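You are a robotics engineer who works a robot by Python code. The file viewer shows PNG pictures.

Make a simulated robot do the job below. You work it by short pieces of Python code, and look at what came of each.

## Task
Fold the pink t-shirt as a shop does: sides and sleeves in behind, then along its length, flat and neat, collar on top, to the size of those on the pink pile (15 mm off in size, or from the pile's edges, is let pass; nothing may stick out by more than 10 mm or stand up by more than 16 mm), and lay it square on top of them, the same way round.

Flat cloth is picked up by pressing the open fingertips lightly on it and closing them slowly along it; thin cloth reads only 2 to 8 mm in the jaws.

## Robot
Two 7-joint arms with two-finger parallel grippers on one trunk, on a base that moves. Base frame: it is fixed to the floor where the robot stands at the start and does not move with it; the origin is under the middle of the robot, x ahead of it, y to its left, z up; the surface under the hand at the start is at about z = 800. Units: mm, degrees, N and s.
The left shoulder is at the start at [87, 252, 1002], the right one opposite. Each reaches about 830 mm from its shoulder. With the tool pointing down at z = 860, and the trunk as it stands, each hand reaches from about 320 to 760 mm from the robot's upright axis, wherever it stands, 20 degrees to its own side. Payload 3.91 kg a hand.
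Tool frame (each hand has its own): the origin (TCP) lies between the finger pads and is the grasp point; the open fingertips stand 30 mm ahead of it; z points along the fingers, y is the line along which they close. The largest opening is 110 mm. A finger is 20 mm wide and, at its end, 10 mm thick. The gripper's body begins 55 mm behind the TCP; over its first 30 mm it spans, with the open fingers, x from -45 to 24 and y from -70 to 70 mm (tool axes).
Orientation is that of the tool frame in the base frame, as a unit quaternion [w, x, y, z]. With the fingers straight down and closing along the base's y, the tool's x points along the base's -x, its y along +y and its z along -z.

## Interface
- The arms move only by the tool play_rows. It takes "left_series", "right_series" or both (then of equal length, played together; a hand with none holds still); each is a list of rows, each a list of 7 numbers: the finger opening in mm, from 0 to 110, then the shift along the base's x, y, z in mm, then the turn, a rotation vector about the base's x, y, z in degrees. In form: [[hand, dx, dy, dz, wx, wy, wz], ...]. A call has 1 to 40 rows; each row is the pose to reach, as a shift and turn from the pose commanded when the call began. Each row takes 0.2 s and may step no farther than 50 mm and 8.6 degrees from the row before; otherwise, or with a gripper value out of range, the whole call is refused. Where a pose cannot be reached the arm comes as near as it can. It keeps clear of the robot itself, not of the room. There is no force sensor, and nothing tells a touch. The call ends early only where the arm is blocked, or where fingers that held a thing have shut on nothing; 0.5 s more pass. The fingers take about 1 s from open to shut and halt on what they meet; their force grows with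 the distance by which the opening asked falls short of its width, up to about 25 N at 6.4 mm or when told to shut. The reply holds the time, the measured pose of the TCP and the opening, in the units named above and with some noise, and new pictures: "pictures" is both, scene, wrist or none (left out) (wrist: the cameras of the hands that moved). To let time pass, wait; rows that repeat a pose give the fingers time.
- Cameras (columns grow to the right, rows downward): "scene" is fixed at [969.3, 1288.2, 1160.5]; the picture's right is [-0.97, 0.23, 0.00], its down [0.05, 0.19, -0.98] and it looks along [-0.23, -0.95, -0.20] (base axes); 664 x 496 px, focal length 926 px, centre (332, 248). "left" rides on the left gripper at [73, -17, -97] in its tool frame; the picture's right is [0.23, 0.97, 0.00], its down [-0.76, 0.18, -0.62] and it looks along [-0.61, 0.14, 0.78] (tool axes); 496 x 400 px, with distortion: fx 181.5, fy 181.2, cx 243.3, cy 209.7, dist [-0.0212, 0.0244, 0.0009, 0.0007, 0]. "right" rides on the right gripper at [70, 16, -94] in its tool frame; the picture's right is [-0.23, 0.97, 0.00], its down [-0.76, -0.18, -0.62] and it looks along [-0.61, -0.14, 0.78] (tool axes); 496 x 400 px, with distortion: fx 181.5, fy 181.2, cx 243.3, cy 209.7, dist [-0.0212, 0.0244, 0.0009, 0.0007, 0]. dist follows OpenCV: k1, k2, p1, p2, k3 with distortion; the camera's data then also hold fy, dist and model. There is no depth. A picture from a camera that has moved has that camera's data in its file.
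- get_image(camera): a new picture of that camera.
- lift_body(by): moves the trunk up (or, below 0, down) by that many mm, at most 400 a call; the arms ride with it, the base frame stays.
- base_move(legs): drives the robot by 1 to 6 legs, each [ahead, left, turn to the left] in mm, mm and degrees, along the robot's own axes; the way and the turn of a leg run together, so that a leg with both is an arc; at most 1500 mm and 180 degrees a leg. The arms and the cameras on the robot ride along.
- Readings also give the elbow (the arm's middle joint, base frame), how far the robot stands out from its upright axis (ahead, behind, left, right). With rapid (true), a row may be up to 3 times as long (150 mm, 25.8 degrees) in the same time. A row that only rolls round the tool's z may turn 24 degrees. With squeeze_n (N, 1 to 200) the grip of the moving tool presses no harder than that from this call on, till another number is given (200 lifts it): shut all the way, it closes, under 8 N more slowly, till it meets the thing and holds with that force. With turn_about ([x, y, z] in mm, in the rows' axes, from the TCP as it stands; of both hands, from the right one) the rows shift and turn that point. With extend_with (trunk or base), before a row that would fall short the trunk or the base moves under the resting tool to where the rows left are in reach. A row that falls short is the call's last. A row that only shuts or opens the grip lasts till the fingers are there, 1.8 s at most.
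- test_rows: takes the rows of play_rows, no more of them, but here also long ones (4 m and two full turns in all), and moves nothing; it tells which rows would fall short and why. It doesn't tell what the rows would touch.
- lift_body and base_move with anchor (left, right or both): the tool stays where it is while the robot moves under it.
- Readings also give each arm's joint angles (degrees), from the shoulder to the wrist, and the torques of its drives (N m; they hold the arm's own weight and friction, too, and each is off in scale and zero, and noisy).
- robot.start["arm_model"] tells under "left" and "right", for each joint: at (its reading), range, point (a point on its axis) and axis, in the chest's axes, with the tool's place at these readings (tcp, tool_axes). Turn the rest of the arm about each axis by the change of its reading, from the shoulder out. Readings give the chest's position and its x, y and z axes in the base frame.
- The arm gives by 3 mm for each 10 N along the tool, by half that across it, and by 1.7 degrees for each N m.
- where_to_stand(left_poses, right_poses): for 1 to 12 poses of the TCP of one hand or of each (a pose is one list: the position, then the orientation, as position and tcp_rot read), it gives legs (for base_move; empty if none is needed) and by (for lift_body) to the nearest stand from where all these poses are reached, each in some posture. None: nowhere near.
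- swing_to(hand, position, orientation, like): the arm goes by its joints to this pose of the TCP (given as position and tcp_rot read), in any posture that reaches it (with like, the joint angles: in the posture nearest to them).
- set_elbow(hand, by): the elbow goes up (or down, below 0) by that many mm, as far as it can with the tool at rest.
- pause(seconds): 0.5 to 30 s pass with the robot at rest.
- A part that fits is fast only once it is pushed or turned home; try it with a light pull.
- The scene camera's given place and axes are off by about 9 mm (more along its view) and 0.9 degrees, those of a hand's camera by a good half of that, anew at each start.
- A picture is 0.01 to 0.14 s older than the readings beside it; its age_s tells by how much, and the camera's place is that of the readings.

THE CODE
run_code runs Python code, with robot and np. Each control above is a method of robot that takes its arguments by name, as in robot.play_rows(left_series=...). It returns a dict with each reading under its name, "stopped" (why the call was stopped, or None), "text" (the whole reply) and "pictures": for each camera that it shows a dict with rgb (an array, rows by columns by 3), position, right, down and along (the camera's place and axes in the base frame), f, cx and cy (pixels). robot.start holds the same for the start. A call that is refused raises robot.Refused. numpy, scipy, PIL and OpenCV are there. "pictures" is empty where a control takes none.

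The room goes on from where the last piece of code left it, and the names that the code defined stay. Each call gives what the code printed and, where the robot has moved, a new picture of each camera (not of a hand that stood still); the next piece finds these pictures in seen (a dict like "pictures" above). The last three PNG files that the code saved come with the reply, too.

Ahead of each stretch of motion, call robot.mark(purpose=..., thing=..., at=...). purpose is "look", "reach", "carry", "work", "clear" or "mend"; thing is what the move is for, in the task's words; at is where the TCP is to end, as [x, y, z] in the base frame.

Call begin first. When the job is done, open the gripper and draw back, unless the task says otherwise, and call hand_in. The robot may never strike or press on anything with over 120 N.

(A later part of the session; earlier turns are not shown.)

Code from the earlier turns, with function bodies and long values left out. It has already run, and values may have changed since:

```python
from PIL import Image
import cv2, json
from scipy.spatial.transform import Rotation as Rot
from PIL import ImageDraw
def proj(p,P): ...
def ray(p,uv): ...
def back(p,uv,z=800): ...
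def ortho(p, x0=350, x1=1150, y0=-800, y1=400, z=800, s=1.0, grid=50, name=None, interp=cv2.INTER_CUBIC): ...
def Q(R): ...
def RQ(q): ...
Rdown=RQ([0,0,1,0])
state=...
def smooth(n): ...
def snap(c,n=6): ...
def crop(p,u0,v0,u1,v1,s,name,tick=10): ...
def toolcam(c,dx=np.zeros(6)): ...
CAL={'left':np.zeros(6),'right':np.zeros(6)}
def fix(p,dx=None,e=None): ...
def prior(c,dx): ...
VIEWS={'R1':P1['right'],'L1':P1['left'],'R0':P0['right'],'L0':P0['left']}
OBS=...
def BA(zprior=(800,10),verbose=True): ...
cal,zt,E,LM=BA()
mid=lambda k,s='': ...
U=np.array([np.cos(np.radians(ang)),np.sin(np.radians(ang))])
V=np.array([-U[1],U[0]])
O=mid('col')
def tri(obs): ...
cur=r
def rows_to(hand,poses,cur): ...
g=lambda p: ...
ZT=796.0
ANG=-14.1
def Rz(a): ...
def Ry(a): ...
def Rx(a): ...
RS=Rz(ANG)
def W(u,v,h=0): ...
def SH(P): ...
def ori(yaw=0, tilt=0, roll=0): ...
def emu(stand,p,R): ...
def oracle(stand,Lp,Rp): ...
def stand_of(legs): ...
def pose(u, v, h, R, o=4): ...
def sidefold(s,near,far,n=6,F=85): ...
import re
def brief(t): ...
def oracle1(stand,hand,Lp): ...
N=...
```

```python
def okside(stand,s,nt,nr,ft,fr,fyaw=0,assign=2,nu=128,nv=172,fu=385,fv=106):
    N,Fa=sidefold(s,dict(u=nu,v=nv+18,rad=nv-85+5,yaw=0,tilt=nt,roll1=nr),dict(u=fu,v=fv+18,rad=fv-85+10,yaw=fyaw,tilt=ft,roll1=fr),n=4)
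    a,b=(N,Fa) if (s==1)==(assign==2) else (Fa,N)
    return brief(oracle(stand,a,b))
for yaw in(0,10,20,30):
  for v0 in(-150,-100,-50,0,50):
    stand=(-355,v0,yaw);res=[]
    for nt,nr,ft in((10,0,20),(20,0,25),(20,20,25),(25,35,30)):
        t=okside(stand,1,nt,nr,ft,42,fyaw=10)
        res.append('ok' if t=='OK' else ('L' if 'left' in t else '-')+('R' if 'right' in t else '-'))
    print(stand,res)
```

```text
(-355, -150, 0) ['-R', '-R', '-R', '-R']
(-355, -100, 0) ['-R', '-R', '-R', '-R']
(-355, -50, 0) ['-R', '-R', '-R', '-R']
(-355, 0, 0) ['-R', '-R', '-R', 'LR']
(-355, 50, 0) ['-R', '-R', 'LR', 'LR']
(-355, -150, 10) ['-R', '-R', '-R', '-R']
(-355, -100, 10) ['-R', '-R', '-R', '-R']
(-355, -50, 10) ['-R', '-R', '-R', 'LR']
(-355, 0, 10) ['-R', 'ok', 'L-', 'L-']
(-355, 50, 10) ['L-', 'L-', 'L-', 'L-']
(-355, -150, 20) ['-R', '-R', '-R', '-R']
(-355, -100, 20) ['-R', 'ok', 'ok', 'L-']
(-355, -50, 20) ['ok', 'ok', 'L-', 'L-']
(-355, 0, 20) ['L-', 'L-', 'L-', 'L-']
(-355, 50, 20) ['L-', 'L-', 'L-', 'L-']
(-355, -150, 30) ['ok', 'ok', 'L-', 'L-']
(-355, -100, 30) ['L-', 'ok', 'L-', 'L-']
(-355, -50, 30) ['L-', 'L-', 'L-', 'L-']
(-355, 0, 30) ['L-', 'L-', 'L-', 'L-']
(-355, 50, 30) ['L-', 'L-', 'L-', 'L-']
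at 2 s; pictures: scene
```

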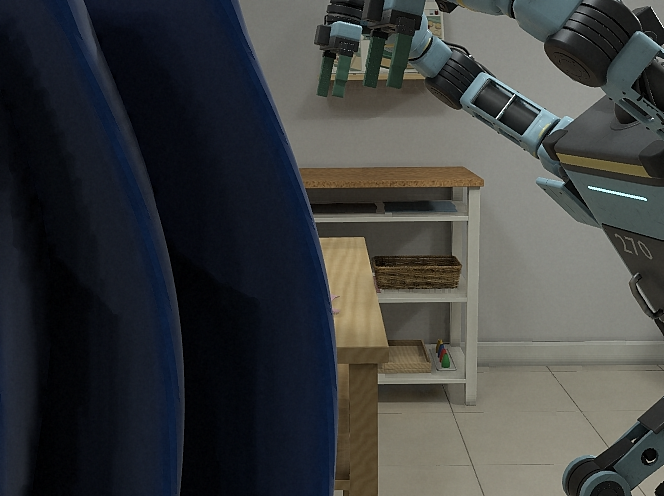

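```python
for yaw in(0,-15,-30):
  for v0 in(0,60,120,180,240):
    stand=(-355,v0,yaw);res=[]
    for nt,nr,ft,fr in((20,30,30,20),(30,35,30,35)):
        t=okside(stand,1,nt,nr,ft,fr,fyaw=0,assign=1)
        res.append('ok' if t=='OK' else ('L' if 'left' in t else '-')+('R' if 'right' in t else '-'))
    print(stand,res)
for stand in[(-355,-100,20),(-370,-100,20),(-355,-125,20),(-355,-80,20),(-355,-120,23),(-370,-120,23),(-355,-140,23),(-355,-100,23)]:
    print(stand,[okside(stand,1,20,nr,ft,42,fyaw=fy) for nr,ft,fy in((15,25,10),(15,28,0))])
```

```text
(-355, 0, 0) ['-R', 'LR']
(-355, 60, 0) ['L-', 'L-']
(-355, 120, 0) ['L-', 'L-']
(-355, 180, 0) ['L-', 'L-']
(-355, 240, 0) ['L-', 'L-']
(-355, 0, -15) ['-R', '-R']
(-355, 60, -15) ['-R', '-R']
(-355, 120, -15) ['-R', 'LR']
(-355, 180, -15) ['L-', 'L-']
(-355, 240, -15) ['L-', 'L-']
(-355, 0, -30) ['-R', '-R']
(-355, 60, -30) ['-R', '-R']
(-355, 120, -30) ['-R', '-R']
(-355, 180, -30) ['-R', '-R']
(-355, 240, -30) ['-R', 'LR']
(-355, -100, 20) ['OK', "right: row 2 (row 2:  would meet the robot's body; short by 6.0"]
(-370, -100, 20) ["right: row 2, 3 (row 2:  would meet the robot's body; short by 15.0", "right: row 2, 3 (row 2:  would meet the robot's body; short by 17.0"]
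(-355, -125, 20) ["right: row 2, 3 (row 2:  would meet the robot's body; short by 25.0", "right: row 2, 3 (row 2:  would meet the robot's body; short by 30.0"]
(-355, -80, 20) ["left: row 8 (row 8:  would meet the robot's body; short by 8.0", "left: row 8 (row 8:  would meet the robot's body; short by 8.0"]
(-355, -120, 23) ['OK', 'OK']
(-370, -120, 23) ["right: row 2, 3 (row 2:  would meet the robot's body; short by 13.0", "right: row 2, 3 (row 2:  would meet the robot's body; short by 16.0"]
(-355, -140, 23) ['right: row 2, 3 (row 2:  is stretched; short by 17.0', 'right: row 2, 3 (row 2:  is stretched; short by 22.0']
(-355, -100, 23) ["left: row 8 (row 8:  would meet the robot's body; short by 9.0", "left: row 8 (row 8:  would meet the robot's body; short by 9.0"]
at 2 s; pictures: scene
```

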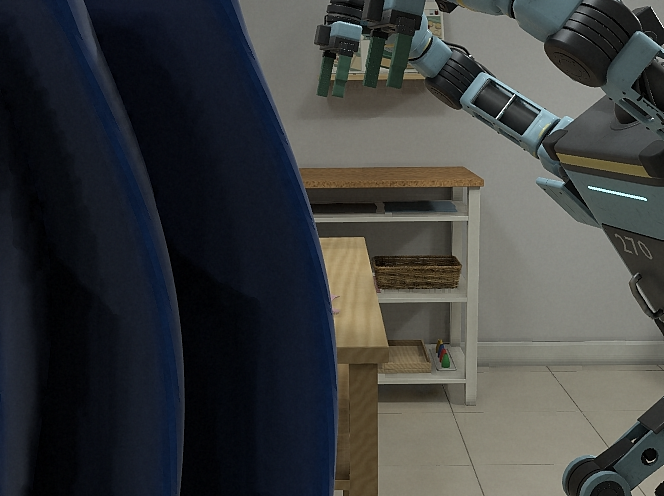

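```python
for stand in[(-352,-95,21),(-365,-95,21),(-352,-110,21),(-352,-80,21)]:
    print(stand,okside(stand,1,20,5,25,42,fyaw=20,fu=382))
def leg_to(stand,cur):
    x,y,h=cur['robot x, y, heading'];B=W(stand[0],stand[1]);t=ANG+stand[2]-h
    d=Rz(-h-t/2).apply([B[0]-x,B[1]-y,0])[:2]
    a=np.radians(t)/2
    if abs(a)>1e-6:d=d*a/np.sin(a)
    return [float(d[0]),float(d[1]),float(t)]
leg=leg_to((-352,-95,21),cur);print(leg)
robot.mark(purpose='reach',thing='pink t-shirt',at=[805,-74,1176])
cur=robot.base_move(legs=[leg]);print(cur['text'])
P2={c:snap(c) for c in('left','right')}
def so(p,u0=-90,u1=480,v0=-300,v1=300,h=3,s=2.0,grid=50,name=None,marks=(),lines=(),gain=1.0):
    # top view in the shirt's frame: up = away from the robot (+U), left = +V
    us=u1-(np.arange(int((u1-u0)*s))+.5)/s; vs=v1-(np.arange(int((v1-v0)*s))+.5)/s
    A,B=np.meshgrid(us,vs,indexing='ij')
    Pw=np.concatenate([O+A[...,None]*U+B[...,None]*V,np.full(A.shape+(1,),ZT+h)],-1)
    uv=proj(p,Pw).astype(np.float32)
    out=cv2.remap(np.ascontiguousarray(p['rgb']),uv[...,0],uv[...,1],cv2.INTER_CUBIC)
    if name:
        im=Image.fromarray(np.clip(out*gain,0,255).astype(np.uint8));dr=ImageDraw.Draw(im,'RGBA')
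        for x in range(int(np.ceil(u0/grid))*grid,int(u1)+1,grid):
            dr.line([(0,(u1-x)*s),(im.width,(u1-x)*s)],fill=(0,255,255,50));dr.text((2,(u1-x)*s),str(x),fill=(255,255,0,255))
        for y in range(int(np.ceil(v0/grid))*grid,int(v1)+1,grid):
            dr.line([((v1-y)*s,0),((v1-y)*s,im.height)],fill=(0,255,255,50));dr.text(((v1-y)*s+2,2),str(y),fill=(255,255,0,255))
        for a,b in marks: dr.ellipse([(v1-b)*s-2,(u1-a)*s-2,(v1-b)*s+2,(u1-a)*s+2],fill=(255,0,0,255))
        for ln in lines: dr.line([((v1-b)*s,(u1-a)*s) for a,b in ln],fill=(0,0,255,160))
        im.save(name)
    return out
LMs=[((v-O)@U,(v-O)@V) for v in LM.values()]
so(fix(P2['left']),name='c1.png',marks=LMs,s=1.6);so(fix(P2['right']),name='c2.png',marks=LMs,v0=-680,v1=100,s=1.6)
```

```text
(-352, -95, 21) OK
(-365, -95, 21) OK
(-352, -110, 21) OK
(-352, -80, 21) OK
[236.06659385815055, -139.14343130126144, 6.9]
clock: 5.4
left_position: [809.1, -74.8, 1176.2]
left_tcp_rot: [0.104, -0.061, 0.993, 0.006]
left_opening: 109.9
left_joint angles: [161.5, -8.4, -79.0, 35.9, 99.0, -113.1, 48.7]
left_joint torques: [17.07, 4.36, 4.74, -4.3, -0.14, 0.25, 0.32]
left_elbow: [571.0, 88.8, 1196.9]
right_position: [835.2, -458.3, 1160.9]
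right_tcp_rot: [0.108, -0.062, 0.992, 0.008]
right_opening: 109.9
right_joint angles: [166.9, 48.5, -93.0, 69.1, 102.0, -114.0, 22.3]
right_joint torques: [14.21, -6.05, 6.34, -0.96, -0.19, -0.07, 0.05]
right_elbow: [571.9, -570.9, 1161.1]
trunk travel left (down, up): [-261.0, 253.0]
robot x, y, heading: [253.1, -125.2, 6.6]
stands out: [600.0, 320.0, 310.0, 550.0]
chest position: [317.2, -116.0, 1013.4]
chest axes: [[0.8073, 0.0949, -0.5825], [-0.1168, 0.9932, -0.0002], [0.5785, 0.0682, 0.8128]]
at 5 s; pictures: scene, right, left, c1.png, c2.png
```

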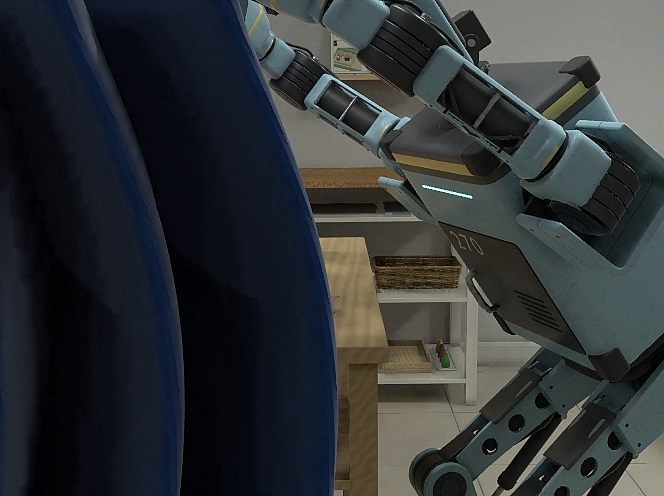

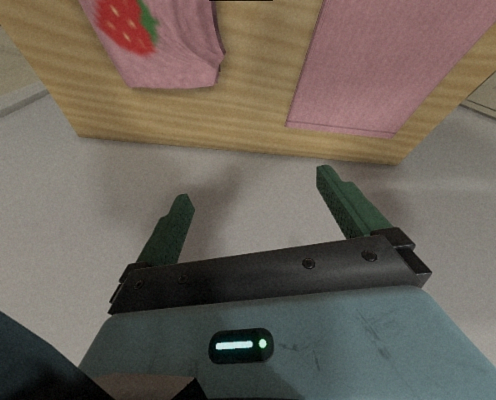

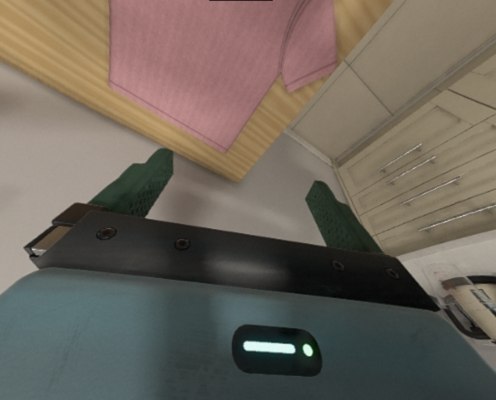

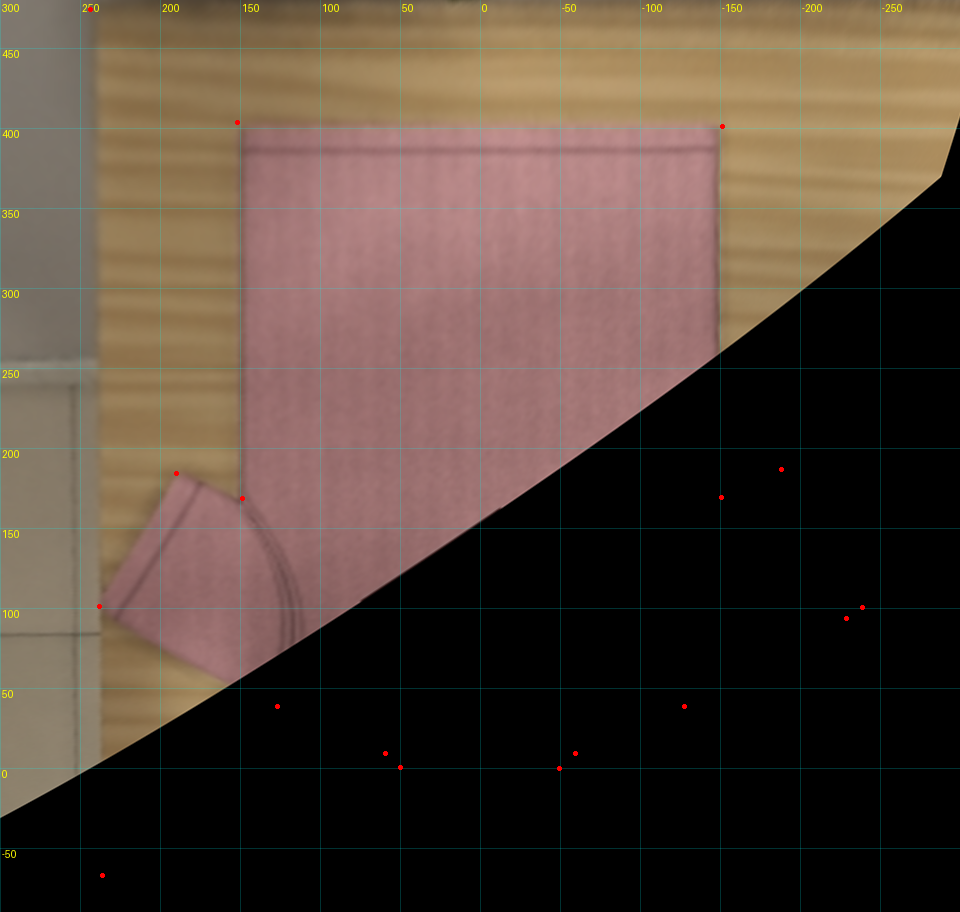

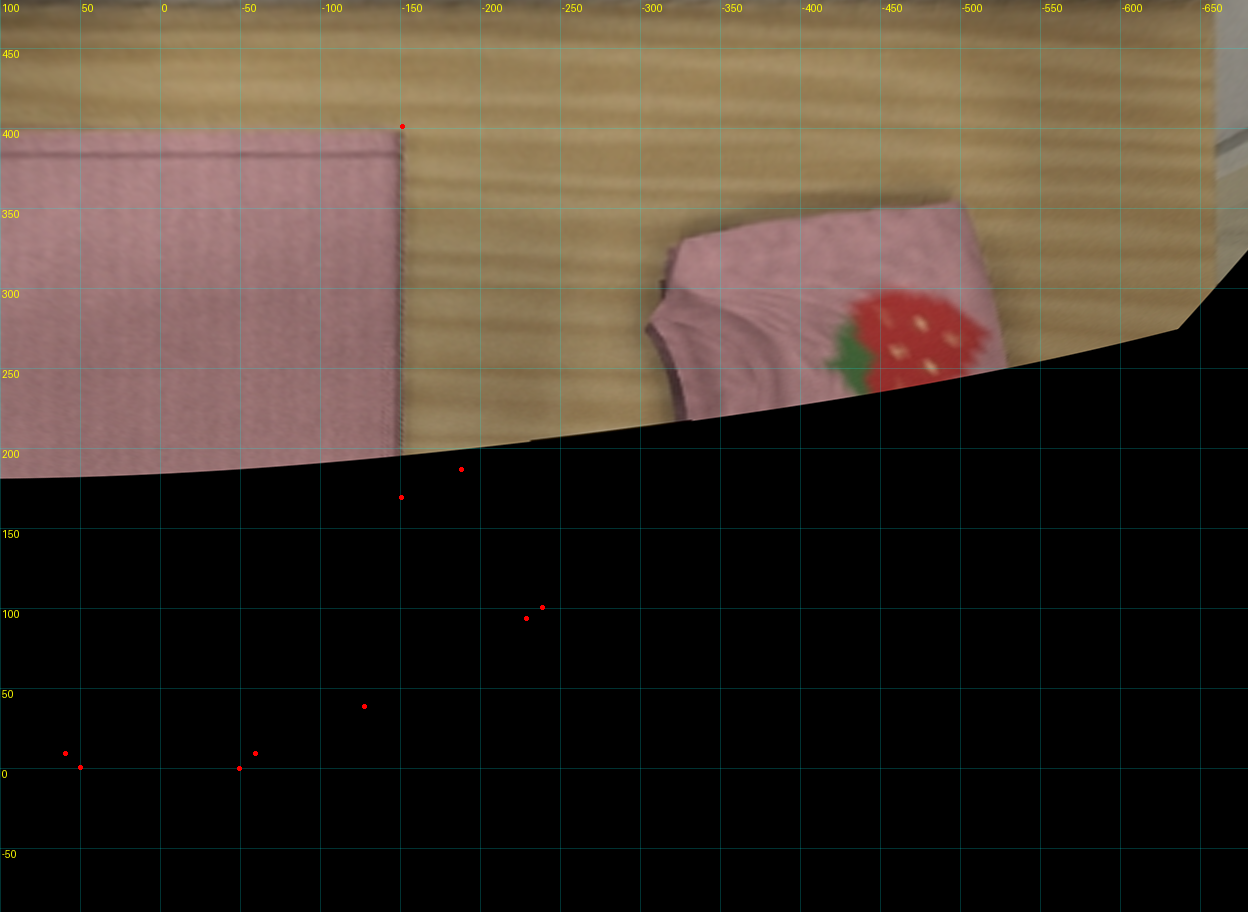

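```python
crop(P2['right'],65,0,245,150,7,'c1.png');crop(P2['right'],270,100,420,180,7,'c2.png');crop(P2['left'],95,45,355,195,5,'c3.png')
```

```text
at 5 s; pictures: c1.png, c2.png, c3.png
```

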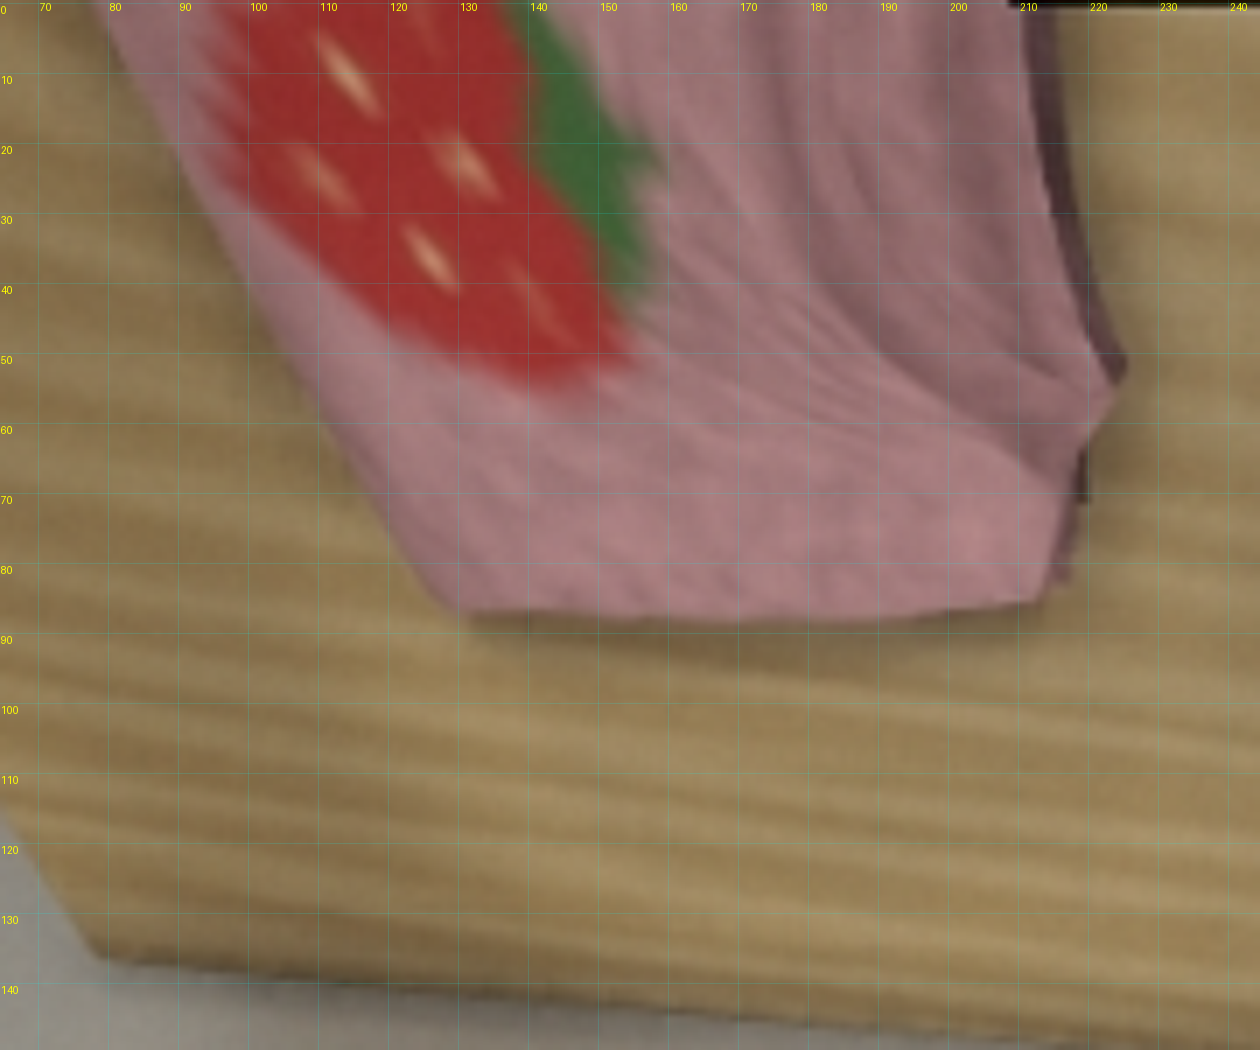

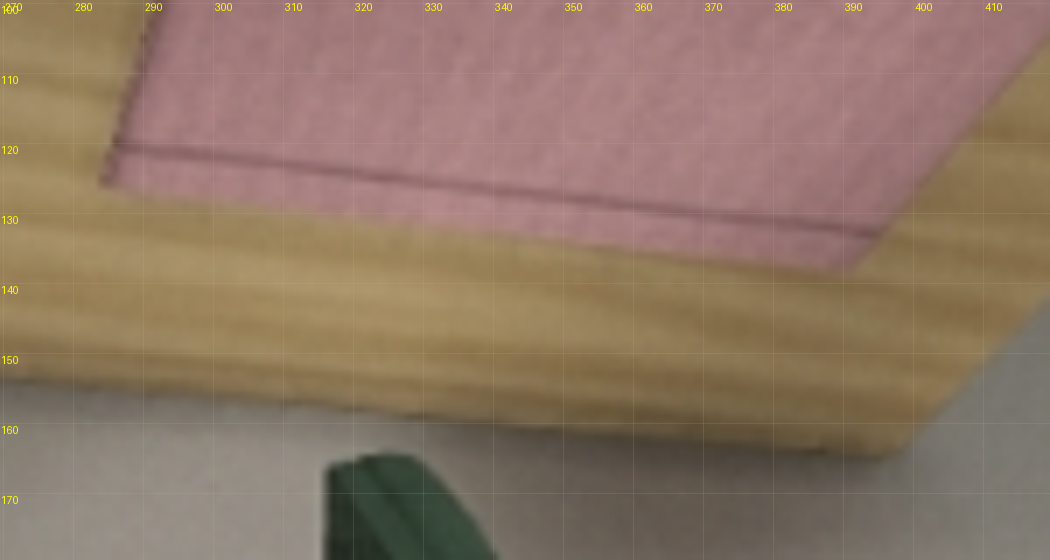

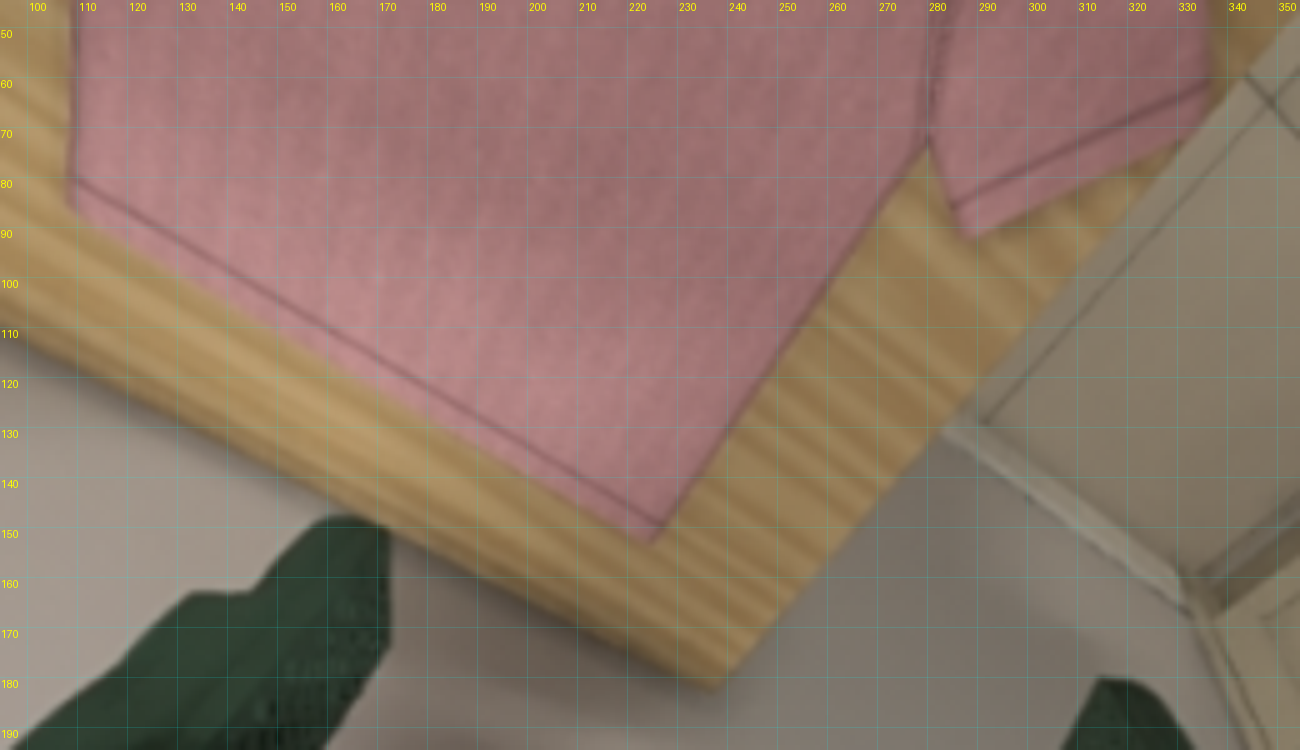

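```python
VIEWS.update(R2=P2['right'],L2=P2['left'])
OBS['R2']=dict(Tfr=(78.3,136.5),hemR=(283.3,126.3),hemL=(390.8,138.6),Tfl=(397,165))
OBS['L2']=dict(hemR=(107.5,85.7),hemL=(224.5,153.6),Tfl=(237.8,183.3),apL=(280.2,73),cuLb=(288.3,93.2),cuLt=(336.5,69))
cal,zt,E,LM=BA();CAL.update(cal)
for k,v in LM.items():print(k,np.round([(v-O)@U,(v-O)@V],1))
FV={v:fix(VIEWS[v],None,E[v]) for v in VIEWS}
for a,b in(((177.6,177.2),(114.2,10.3)),((184.8,179.2),(131.3,23)),((181.7,183.6),(126.2,36.6)),((233.4,181.7),(223.8,55.8)),((228.9,194.5),(213,85.3))):
    print(tri([(FV['R1'],a),(FV['R2'],b)]))
ortho(FV['R1'],x0=640,x1=880,y0=-710,y1=-450,z=829,s=4,name='c1.png',grid=20)
ortho(FV['R2'],x0=640,x1=880,y0=-710,y1=-450,z=829,s=4,name='c2.png',grid=20)
```

```text
cal {'left': array([-5.29,  1.27, -0.28, -0.22, -0.23,  0.45]), 'right': array([ 10.34,   0.96, -10.59,   0.3 ,  -1.37,   0.08])} z 795.8 +- 2.2 
E [[ 0.55 -0.51 -0.34 -0.03 -0.1  -0.01]
 [-1.53 -0.16  1.04  0.02  0.08  0.01]
 [ 0.83  1.14  0.82 -0.12  0.24 -0.29]
 [-0.47  0.02 -0.77 -0.06  0.    0.04]
 [ 0.59  0.    0.31  0.02 -0.11  0.09]
 [ 0.03 -0.5  -0.91 -0.05  0.01  0.01]] rms 0.5816279007779084
Tfl [479.6 241.9]
Tfr [ 486.5 -659.7]
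Tnl [-66.9 236. ]
apL [168.2 148.9]
apR [ 168.9 -151.2]
colL [ 0.  49.7]
colR [ -0.2 -49.7]
cuLb [184.4 189.6]
cuLt [100.9 237.6]
cuRb [ 185.8 -188.1]
cuRs [  93.  -228.6]
cuRt [ 100.  -238.8]
hemL [401.  149.6]
hemR [ 400.9 -150.7]
nkL [ 9.1 59.1]
nkR [  8.6 -59.4]
shL [ 38.4 126.4]
shR [  38.3 -127.8]
(array([ 736.9, -633.3,  831.8]), [array([ 0.1, -0. ]), array([-0.3, -0.1])])
(array([ 750. , -617.3,  830.8]), [array([ 0.2, -0.1]), array([-0.5, -0.1])])
(array([ 762.7, -634.1,  831.4]), [array([ 0.1, -0. ]), array([-0.3, -0. ])])
(array([ 803.8, -483.7,  823.5]), [array([ 0.5, -0. ]), array([-0.9, -0.1])])
(array([ 842.8, -511.1,  834.1]), [array([ 0.1, -0. ]), array([-0.2, -0. ])])
at 5 s; pictures: c1.png, c2.png
```

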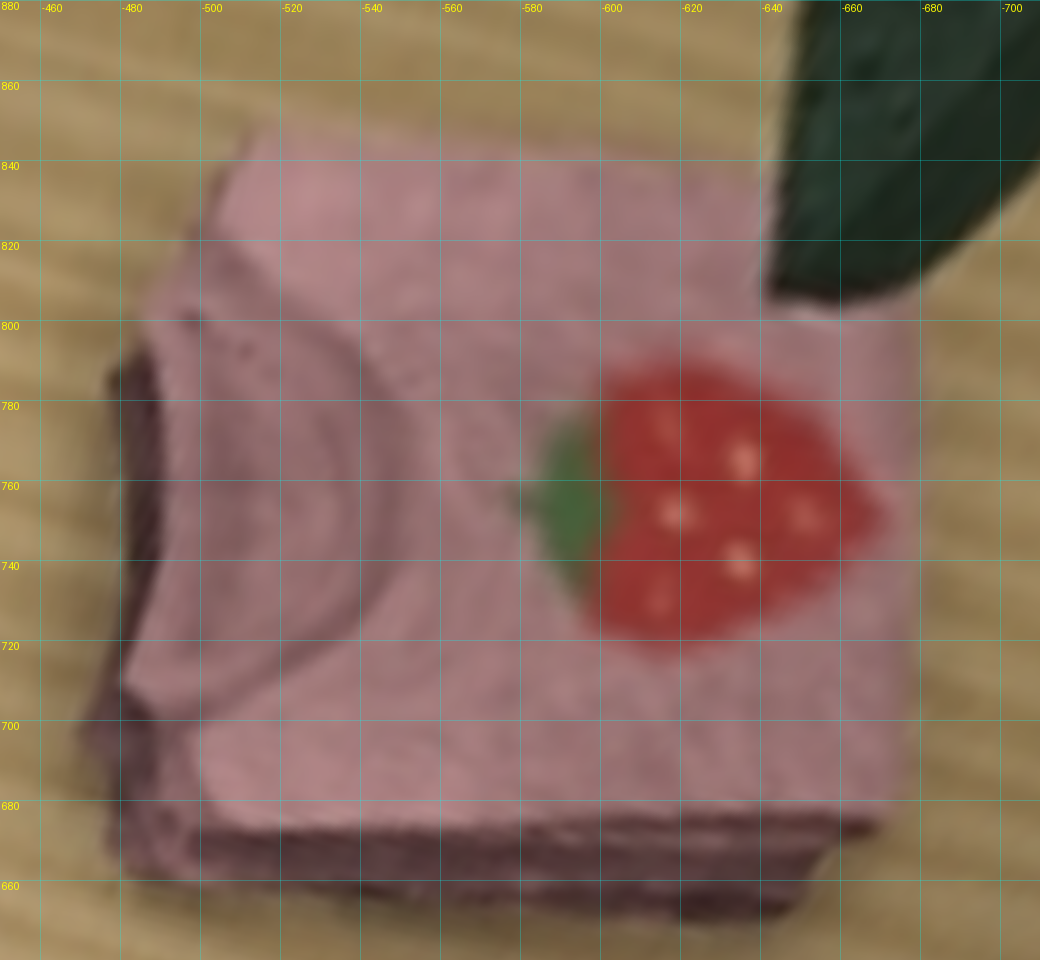

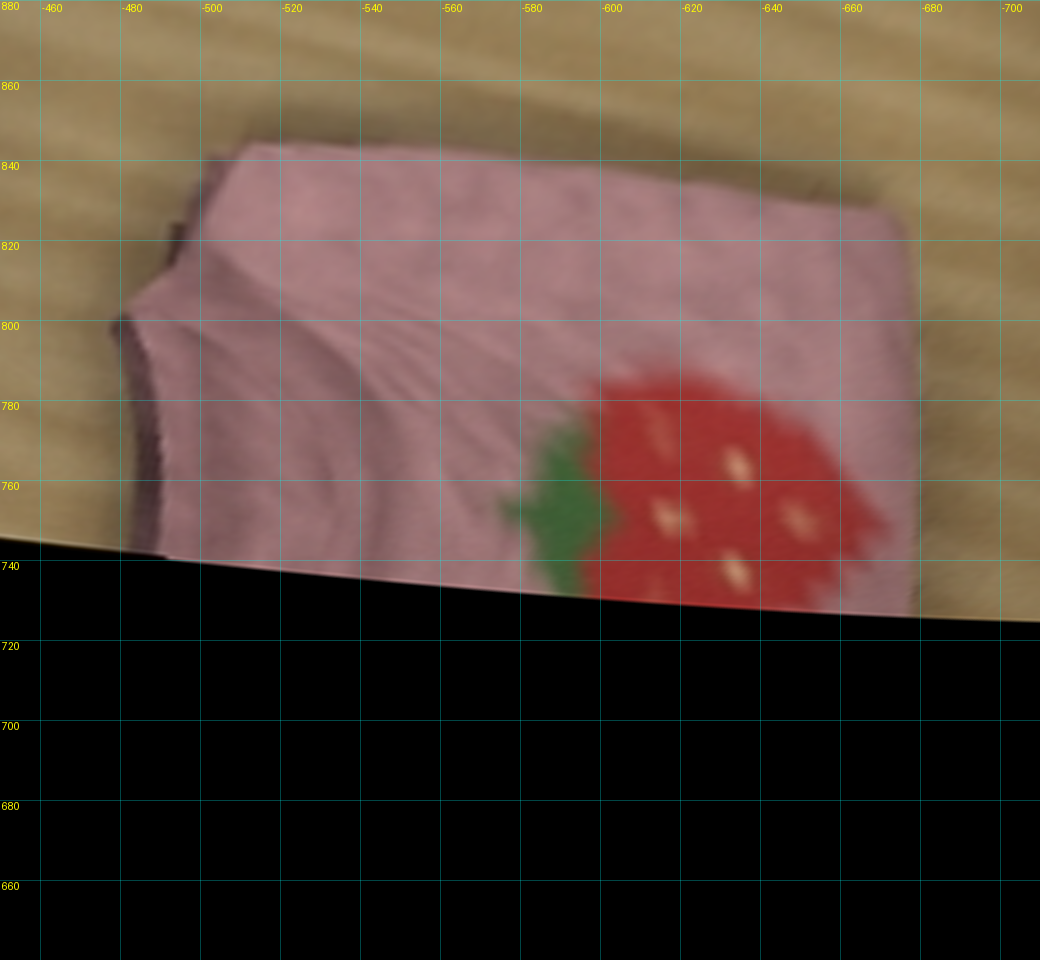

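```python
from scipy.spatial.transform import Slerp
def sync(r,hands=('left','right')):
    for h in hands: state[h].update(p=np.array(r[h+'_position'],float),R=RQ(r[h+'_tcp_rot']))
sync(cur)
def seg(a,b,ts):
    sl=Slerp([0,1],Rot.concatenate([a[2],b[2]]))
    return [(a[0]+(b[0]-a[0])*t,a[1]+(b[1]-a[1])*t,sl(t)) for t in ts]
def now(h): return (state[h]['o'],state[h]['p'].copy(),state[h]['R'])
def spline(way,n):
    # smooth path through way points (opening,pos,rot), n rows, eased
    from scipy.interpolate import PchipInterpolator,CubicSpline
    P=np.array([w[1] for w in way]);Rs=Rot.concatenate([w[2] for w in way])
    d=[max(np.linalg.norm(P[i+1]-P[i])/50,np.degrees((Rs[i+1]*Rs[i].inv()).magnitude())/8.6,0.3) for i in range(len(way)-1)]
    s=np.r_[0,np.cumsum(d)];s/=s[-1];t=np.clip(smooth(n),0,1)
    Pi=PchipInterpolator(s,P)(t);oi=np.interp(t,s,[w[0] for w in way]);Ri=Slerp(s,Rs)(t)
    return [(oi[i],Pi[i],Ri[i]) for i in range(n)]
def mkrows(h,path):
    return [[float(np.clip(o,0,110)),*map(float,p-state[h]['p']),*map(float,np.degrees((R*state[h]['R'].inv()).as_rotvec()))] for o,p,R in path]
def steps(h,path):
    pp=[now(h)]+list(path)
    return max(np.linalg.norm(b[1]-a[1]) for a,b in zip(pp,pp[1:])),max(np.degrees((b[2]*a[2].inv()).magnitude()) for a,b in zip(pp,pp[1:]))
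def test(left=None,right=None):
    kw={h+'_series':mkrows(h,p) for h,p in(('left',left),('right',right)) if p is not None}
    return robot.test_rows(**kw)['text']
def report(r,hands=('left','right')):
    for h in hands:
        p=np.array(r[h+'_position']);R=RQ(r[h+'_tcp_rot'])
        print(h,'tip',SH(p+R.apply([0,0,30])).round(1),'err',(p-state[h]['p']).round(1),'rot err',np.degrees((R*state[h]['R'].inv()).as_rotvec()).round(1),'open',r[h+'_opening'],'\n   q',r[h+'_joint angles'],'tau',r[h+'_joint torques'],'elbow',r[h+'_elbow'])
def play(left=None,right=None,**kw):
    global cur
    paths={h:p for h,p in(('left',left),('right',right)) if p is not None}
    r=robot.play_rows(**{h+'_series':mkrows(h,p) for h,p in paths.items()},**kw);cur=r
    for h,p in paths.items(): state[h].update(o=p[-1][0],p=np.array(p[-1][1]),R=p[-1][2])
    print('clock',r['clock'],'stopped',r['stopped'])
    extra=[l for l in r['text'].split('\n') if 'short' in l or 'stopp' in l or 'block' in l]
    if extra: print(extra)
    report(r,paths)
    if r['stopped'] or extra: sync(r,paths)
    return r
def cpose(u,v,h,R,o=4):
    # (u,v): middle of the fingertips' lowest edge
    sx=np.clip(-R.apply([1,0,0])[2]/0.1,-1,1);d=RS.inv().apply(R.apply([10*sx,0,0]))
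    return pose(u-d[0],v-d[1],h,R,o)
F=83
Rn=ori(0,18,0);Rf=ori(10,24,0);OP=38
gn=(122,192);gf=(378,123)
Lp=spline([now('left'),(OP,*cpose(gn[0]-5,gn[1],110,Rn)),(OP,*cpose(*gn,30,Rn))],16)
Rp=spline([now('right'),(70,*cpose(340,-90,220,ori(12,20,0))),(OP,*cpose(gf[0]-10,gf[1]-15,80,Rf)),(OP,*cpose(*gf,30,Rf))],16)
print(steps('left',Lp),steps('right',Rp))
def arc(s,g,Rfun,n,r_end,h_end,hmax=None,yaw=0):
    out=[]
    for a in smooth(n):
        th=a*np.pi;r0=abs(g[1])-F
        v=F+(r0 if a<.5 else r_end)*np.cos(th)
        H=hmax if hmax else 0.92*r0
        h=H*(0.6*np.sin(th)+0.4*(1-abs(np.cos(th))))+h_end*a
        out.append((0,*cpose(g[0],s*v,h,Rfun(a))))
    return out
An=arc(1,(122,175),lambda a:ori(0,18,10*a),10,83,8);Af=arc(1,(381,106),lambda a:ori(10*(1-a),24,42*a),10,17,8,hmax=22)
print(test(Lp+An,Rp+Af))
```

```text
(np.float64(26.888649121117624), np.float64(2.2239905670813718)) (np.float64(43.4367852771408), np.float64(2.154411438067478))
every row is in reach
at 5 s; pictures: scene
```

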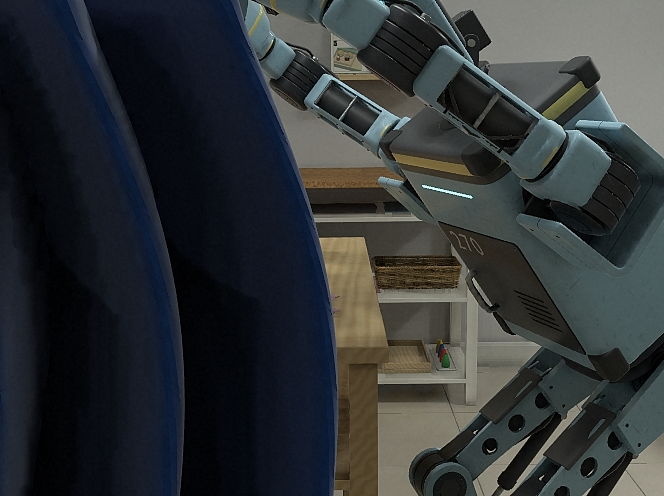

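```python
robot.mark(purpose='reach',thing='left sleeve and left hem corner of the pink t-shirt',at=list(map(float,cpose(*gn,0,Rn)[0])))
r=play(Lp,Rp)
P3={c:snap(c) for c in('left','right')}
LMs=[((v-O)@U,(v-O)@V) for v in LM.values()]
so(fix(P3['left']),name='c1.png',marks=LMs,s=3,u0=20,u1=320,v0=0,v1=300,grid=20);so(fix(P3['right']),name='c2.png',marks=LMs,s=3,u0=240,u1=500,v0=-40,v1=260,grid=20)
```

```text
clock 9.0 stopped None
left tip [131.7 191.9  32.8] err [ 0.3 -0.2 -0.2] rot err [ 0.1  0.2 -0.1] open 38.0 
   q [128.7, 33.1, -87.4, 108.2, 79.3, -82.8, 54.9] tau [16.5, -0.42, 9.38, -3.54, -0.23, 0.37, 0.3] elbow [579.0, 326.0, 1019.0]
right tip [387.  124.5  33.6] err [ 0.2 -0.1 -0.4] rot err [-0.   0.3 -0.1] open 38.0 
   q [131.9, -3.6, -101.5, 34.1, 85.1, -73.1, 50.7] tau [22.29, 1.64, 4.85, -1.68, -0.45, -0.01, 0.03] elbow [684.0, -277.0, 1032.0]
at 9 s; pictures: scene, right, left, c1.png, c2.png
```

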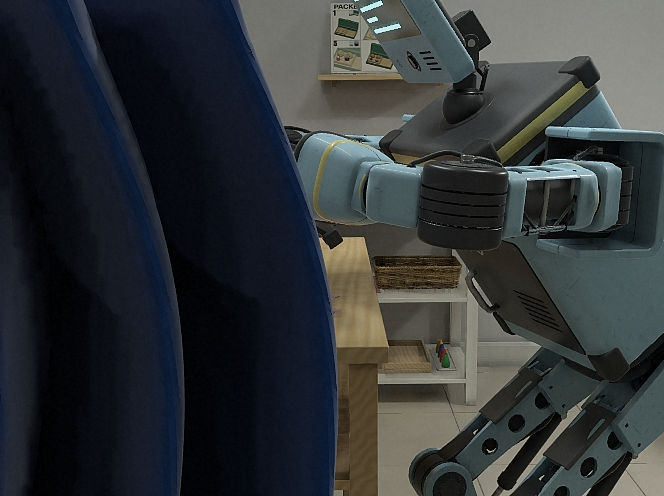

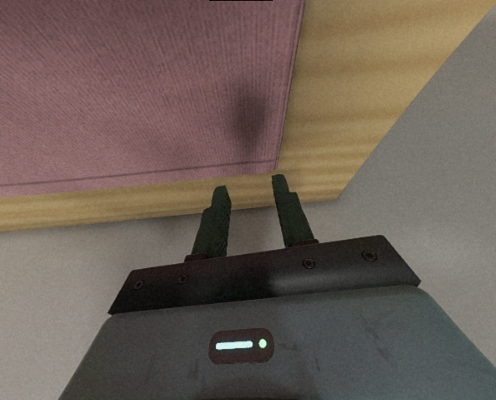

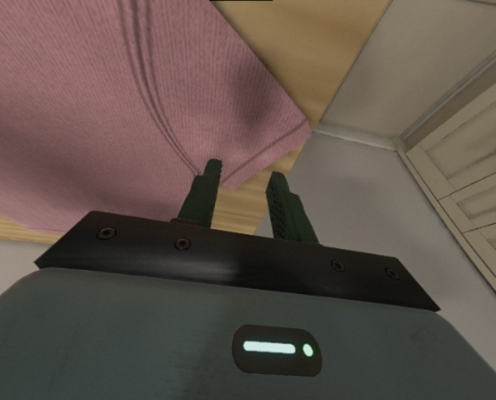

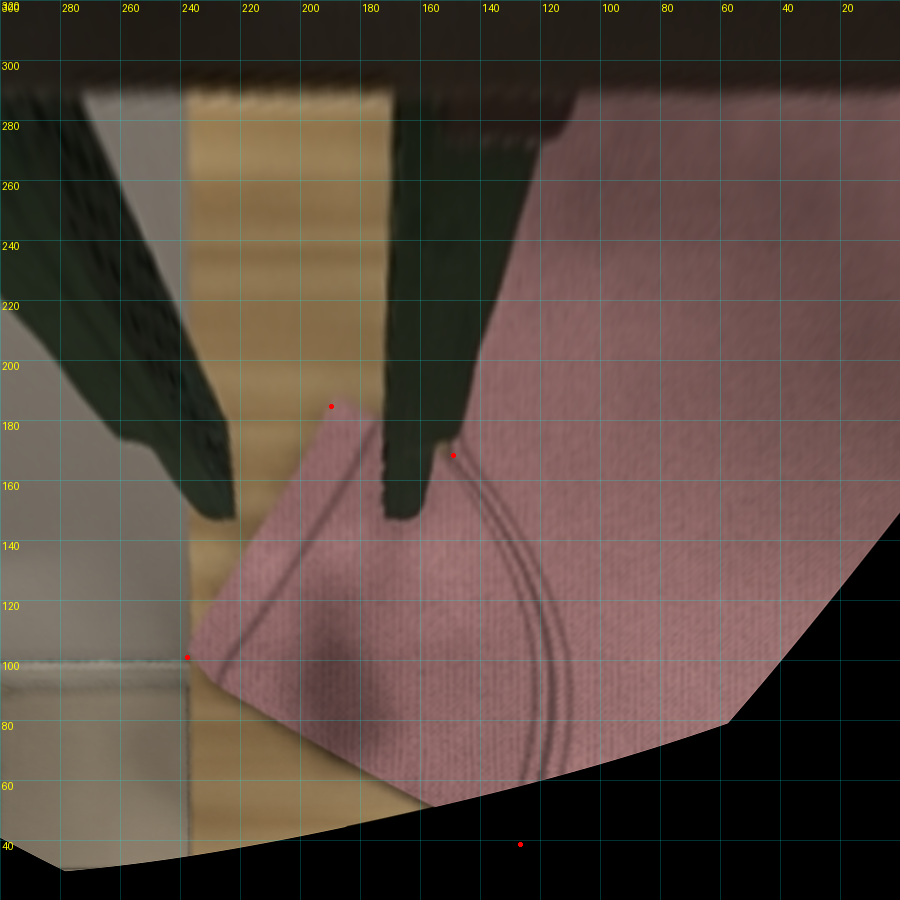

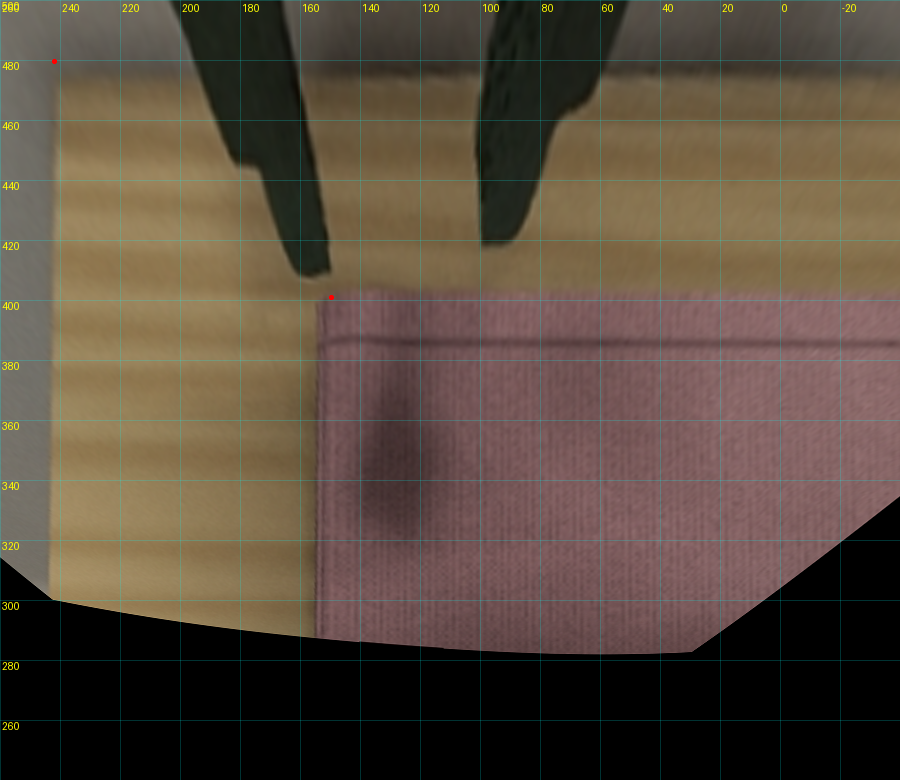

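```python
OFF={'left':np.array([1,0.]),'right':np.array([2,4.5])}
gn=(122+1,194);gf=(378+2,123+4.5)
ts=np.array([.3,.58,.78,.9,.97,1])
Lp=seg(now('left'),(OP,*cpose(*gn,0.5,Rn)),ts);Rp=seg(now('right'),(OP,*cpose(*gf,0.5,Rf)),ts)
r=play(Lp,Rp)
P4={c:snap(c) for c in('left','right')}
def zoom(p,name,box=(150,100,350,250),s=5,gamma=0.7):
    q=dict(p);q['rgb']=np.clip((p['rgb']/255.)**gamma*255,0,255).astype(np.uint8);crop(q,*box,s,name,tick=20)
zoom(P4['left'],'c1.png');zoom(P4['right'],'c2.png')
```

```text
clock 10.3 stopped None
left tip [132.6 193.2   7.3] err [-0.2 -0.8  3.7] rot err [ 0.  -0.2 -0.1] open 38.0 
   q [125.9, 33.4, -88.7, 108.4, 75.9, -80.8, 55.2] tau [13.15, -0.64, 6.46, -2.28, 0.17, 0.19, 0.37] elbow [578.0, 327.0, 1004.1]
right tip [389.5 128.1  10.5] err [ 0.1 -1.   5.9] rot err [-0.2 -0.1 -0.2] open 38.0 
   q [129.2, -5.2, -101.5, 31.1, 83.5, -71.0, 50.1] tau [15.45, -0.2, 3.19, -0.39, 0.18, 0.04, 0.13] elbow [682.0, -267.1, 1016.0]
at 10 s; pictures: scene, right, left, c1.png, c2.png
```

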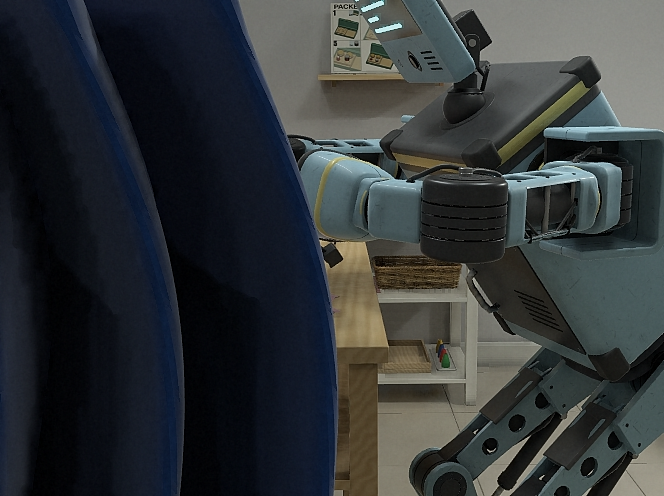

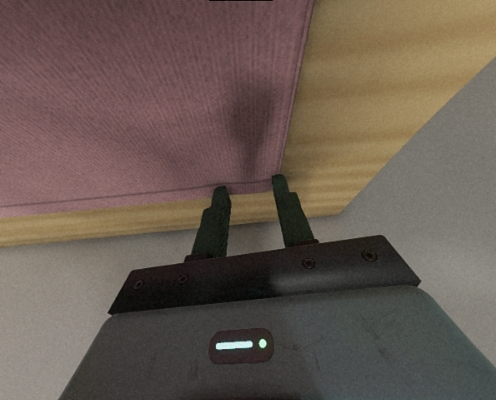

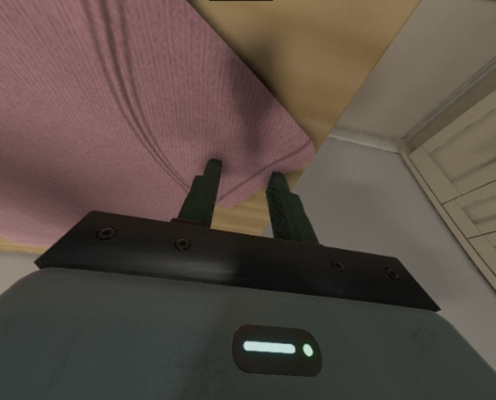

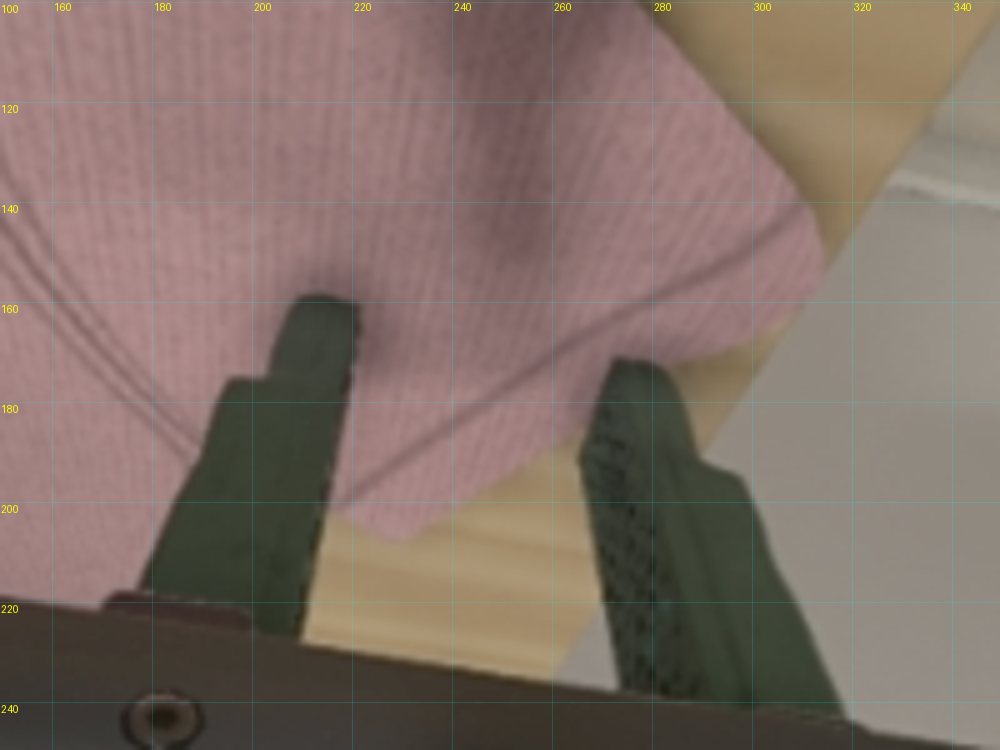

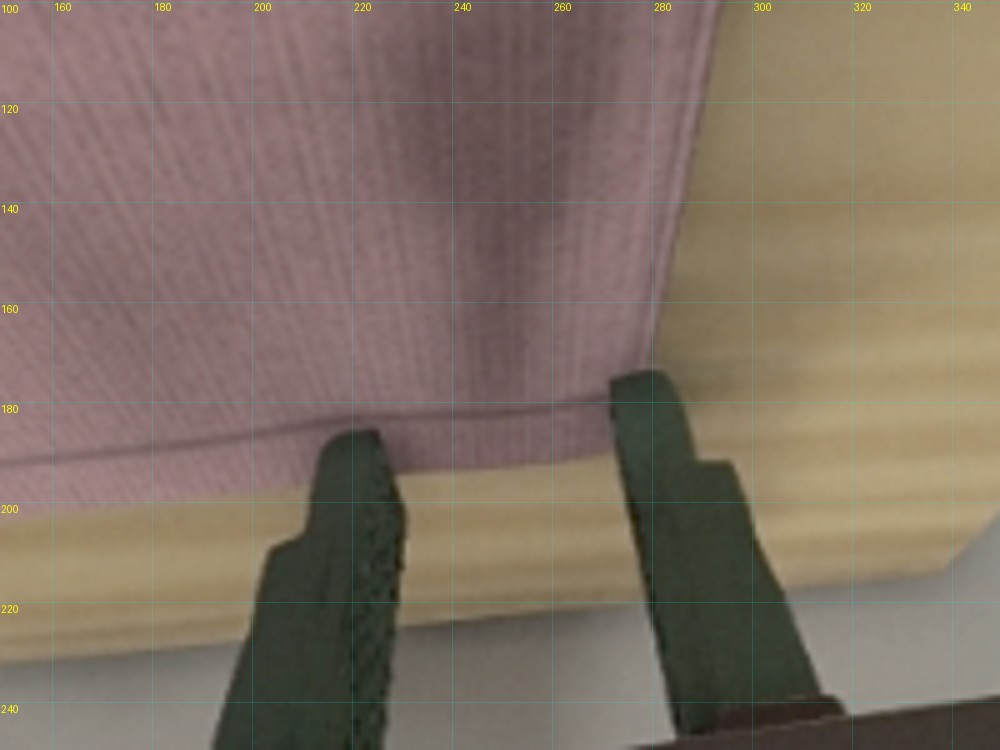

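```python
HC={'left':4.2,'right':6.4}   # told height at which the tips rest on one layer
def closing(h,inward,dz,op0,hold=2):
    o,p,R=now(h);c=R.apply([0,1,0]);c[2]=0;c/=np.linalg.norm(c);c*=np.sign(c@inward)
    n=int(round(op0/4.7));ops=list(np.linspace(op0,0,n+1))
    path=[]
    for i in range(n+1+hold):
        oi=ops[min(i,n)];sh=(op0-max(ops[min(i+1,n)],4))/2
        path.append((oi,p+c*sh+[0,0,dz],R))
    return path
V3=np.array([*V,0]);U3=np.array([*U,0])
robot.mark(purpose='work',thing='left sleeve and side of the pink t-shirt',at=list(map(float,cpose(123,0,12,Rn)[0])))
r=play(closing('left',-V3,1.2,OP),closing('right',-V3,3.2,OP))
P5={c:snap(c) for c in('left','right')}
zoom(P5['left'],'c1.png',(100,50,400,250),4);zoom(P5['right'],'c2.png',(100,50,400,250),4)
```

```text
clock 13.4 stopped None
left tip [132.7 176.9   7.7] err [ 0.  -0.1  2.9] rot err [-0.  -0.3  0. ] open 3.0 
   q [125.9, 31.2, -88.5, 108.7, 75.3, -81.6, 57.7] tau [14.33, -0.21, 7.05, -2.49, 0.17, 0.17, 0.32] elbow [585.1, 317.0, 1003.9]
right tip [391.8 111.8  10.7] err [-0.4 -0.5  2.9] rot err [ 0.  -0.3  0. ] open 4.0 
   q [130.0, 0.1, -101.4, 39.5, 82.4, -70.8, 53.2] tau [19.54, 1.41, 4.28, -1.28, -0.36, -0.17, 0.03] elbow [690.1, -297.1, 1021.0]
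at 13 s; pictures: scene, right, left, c1.png, c2.png
```

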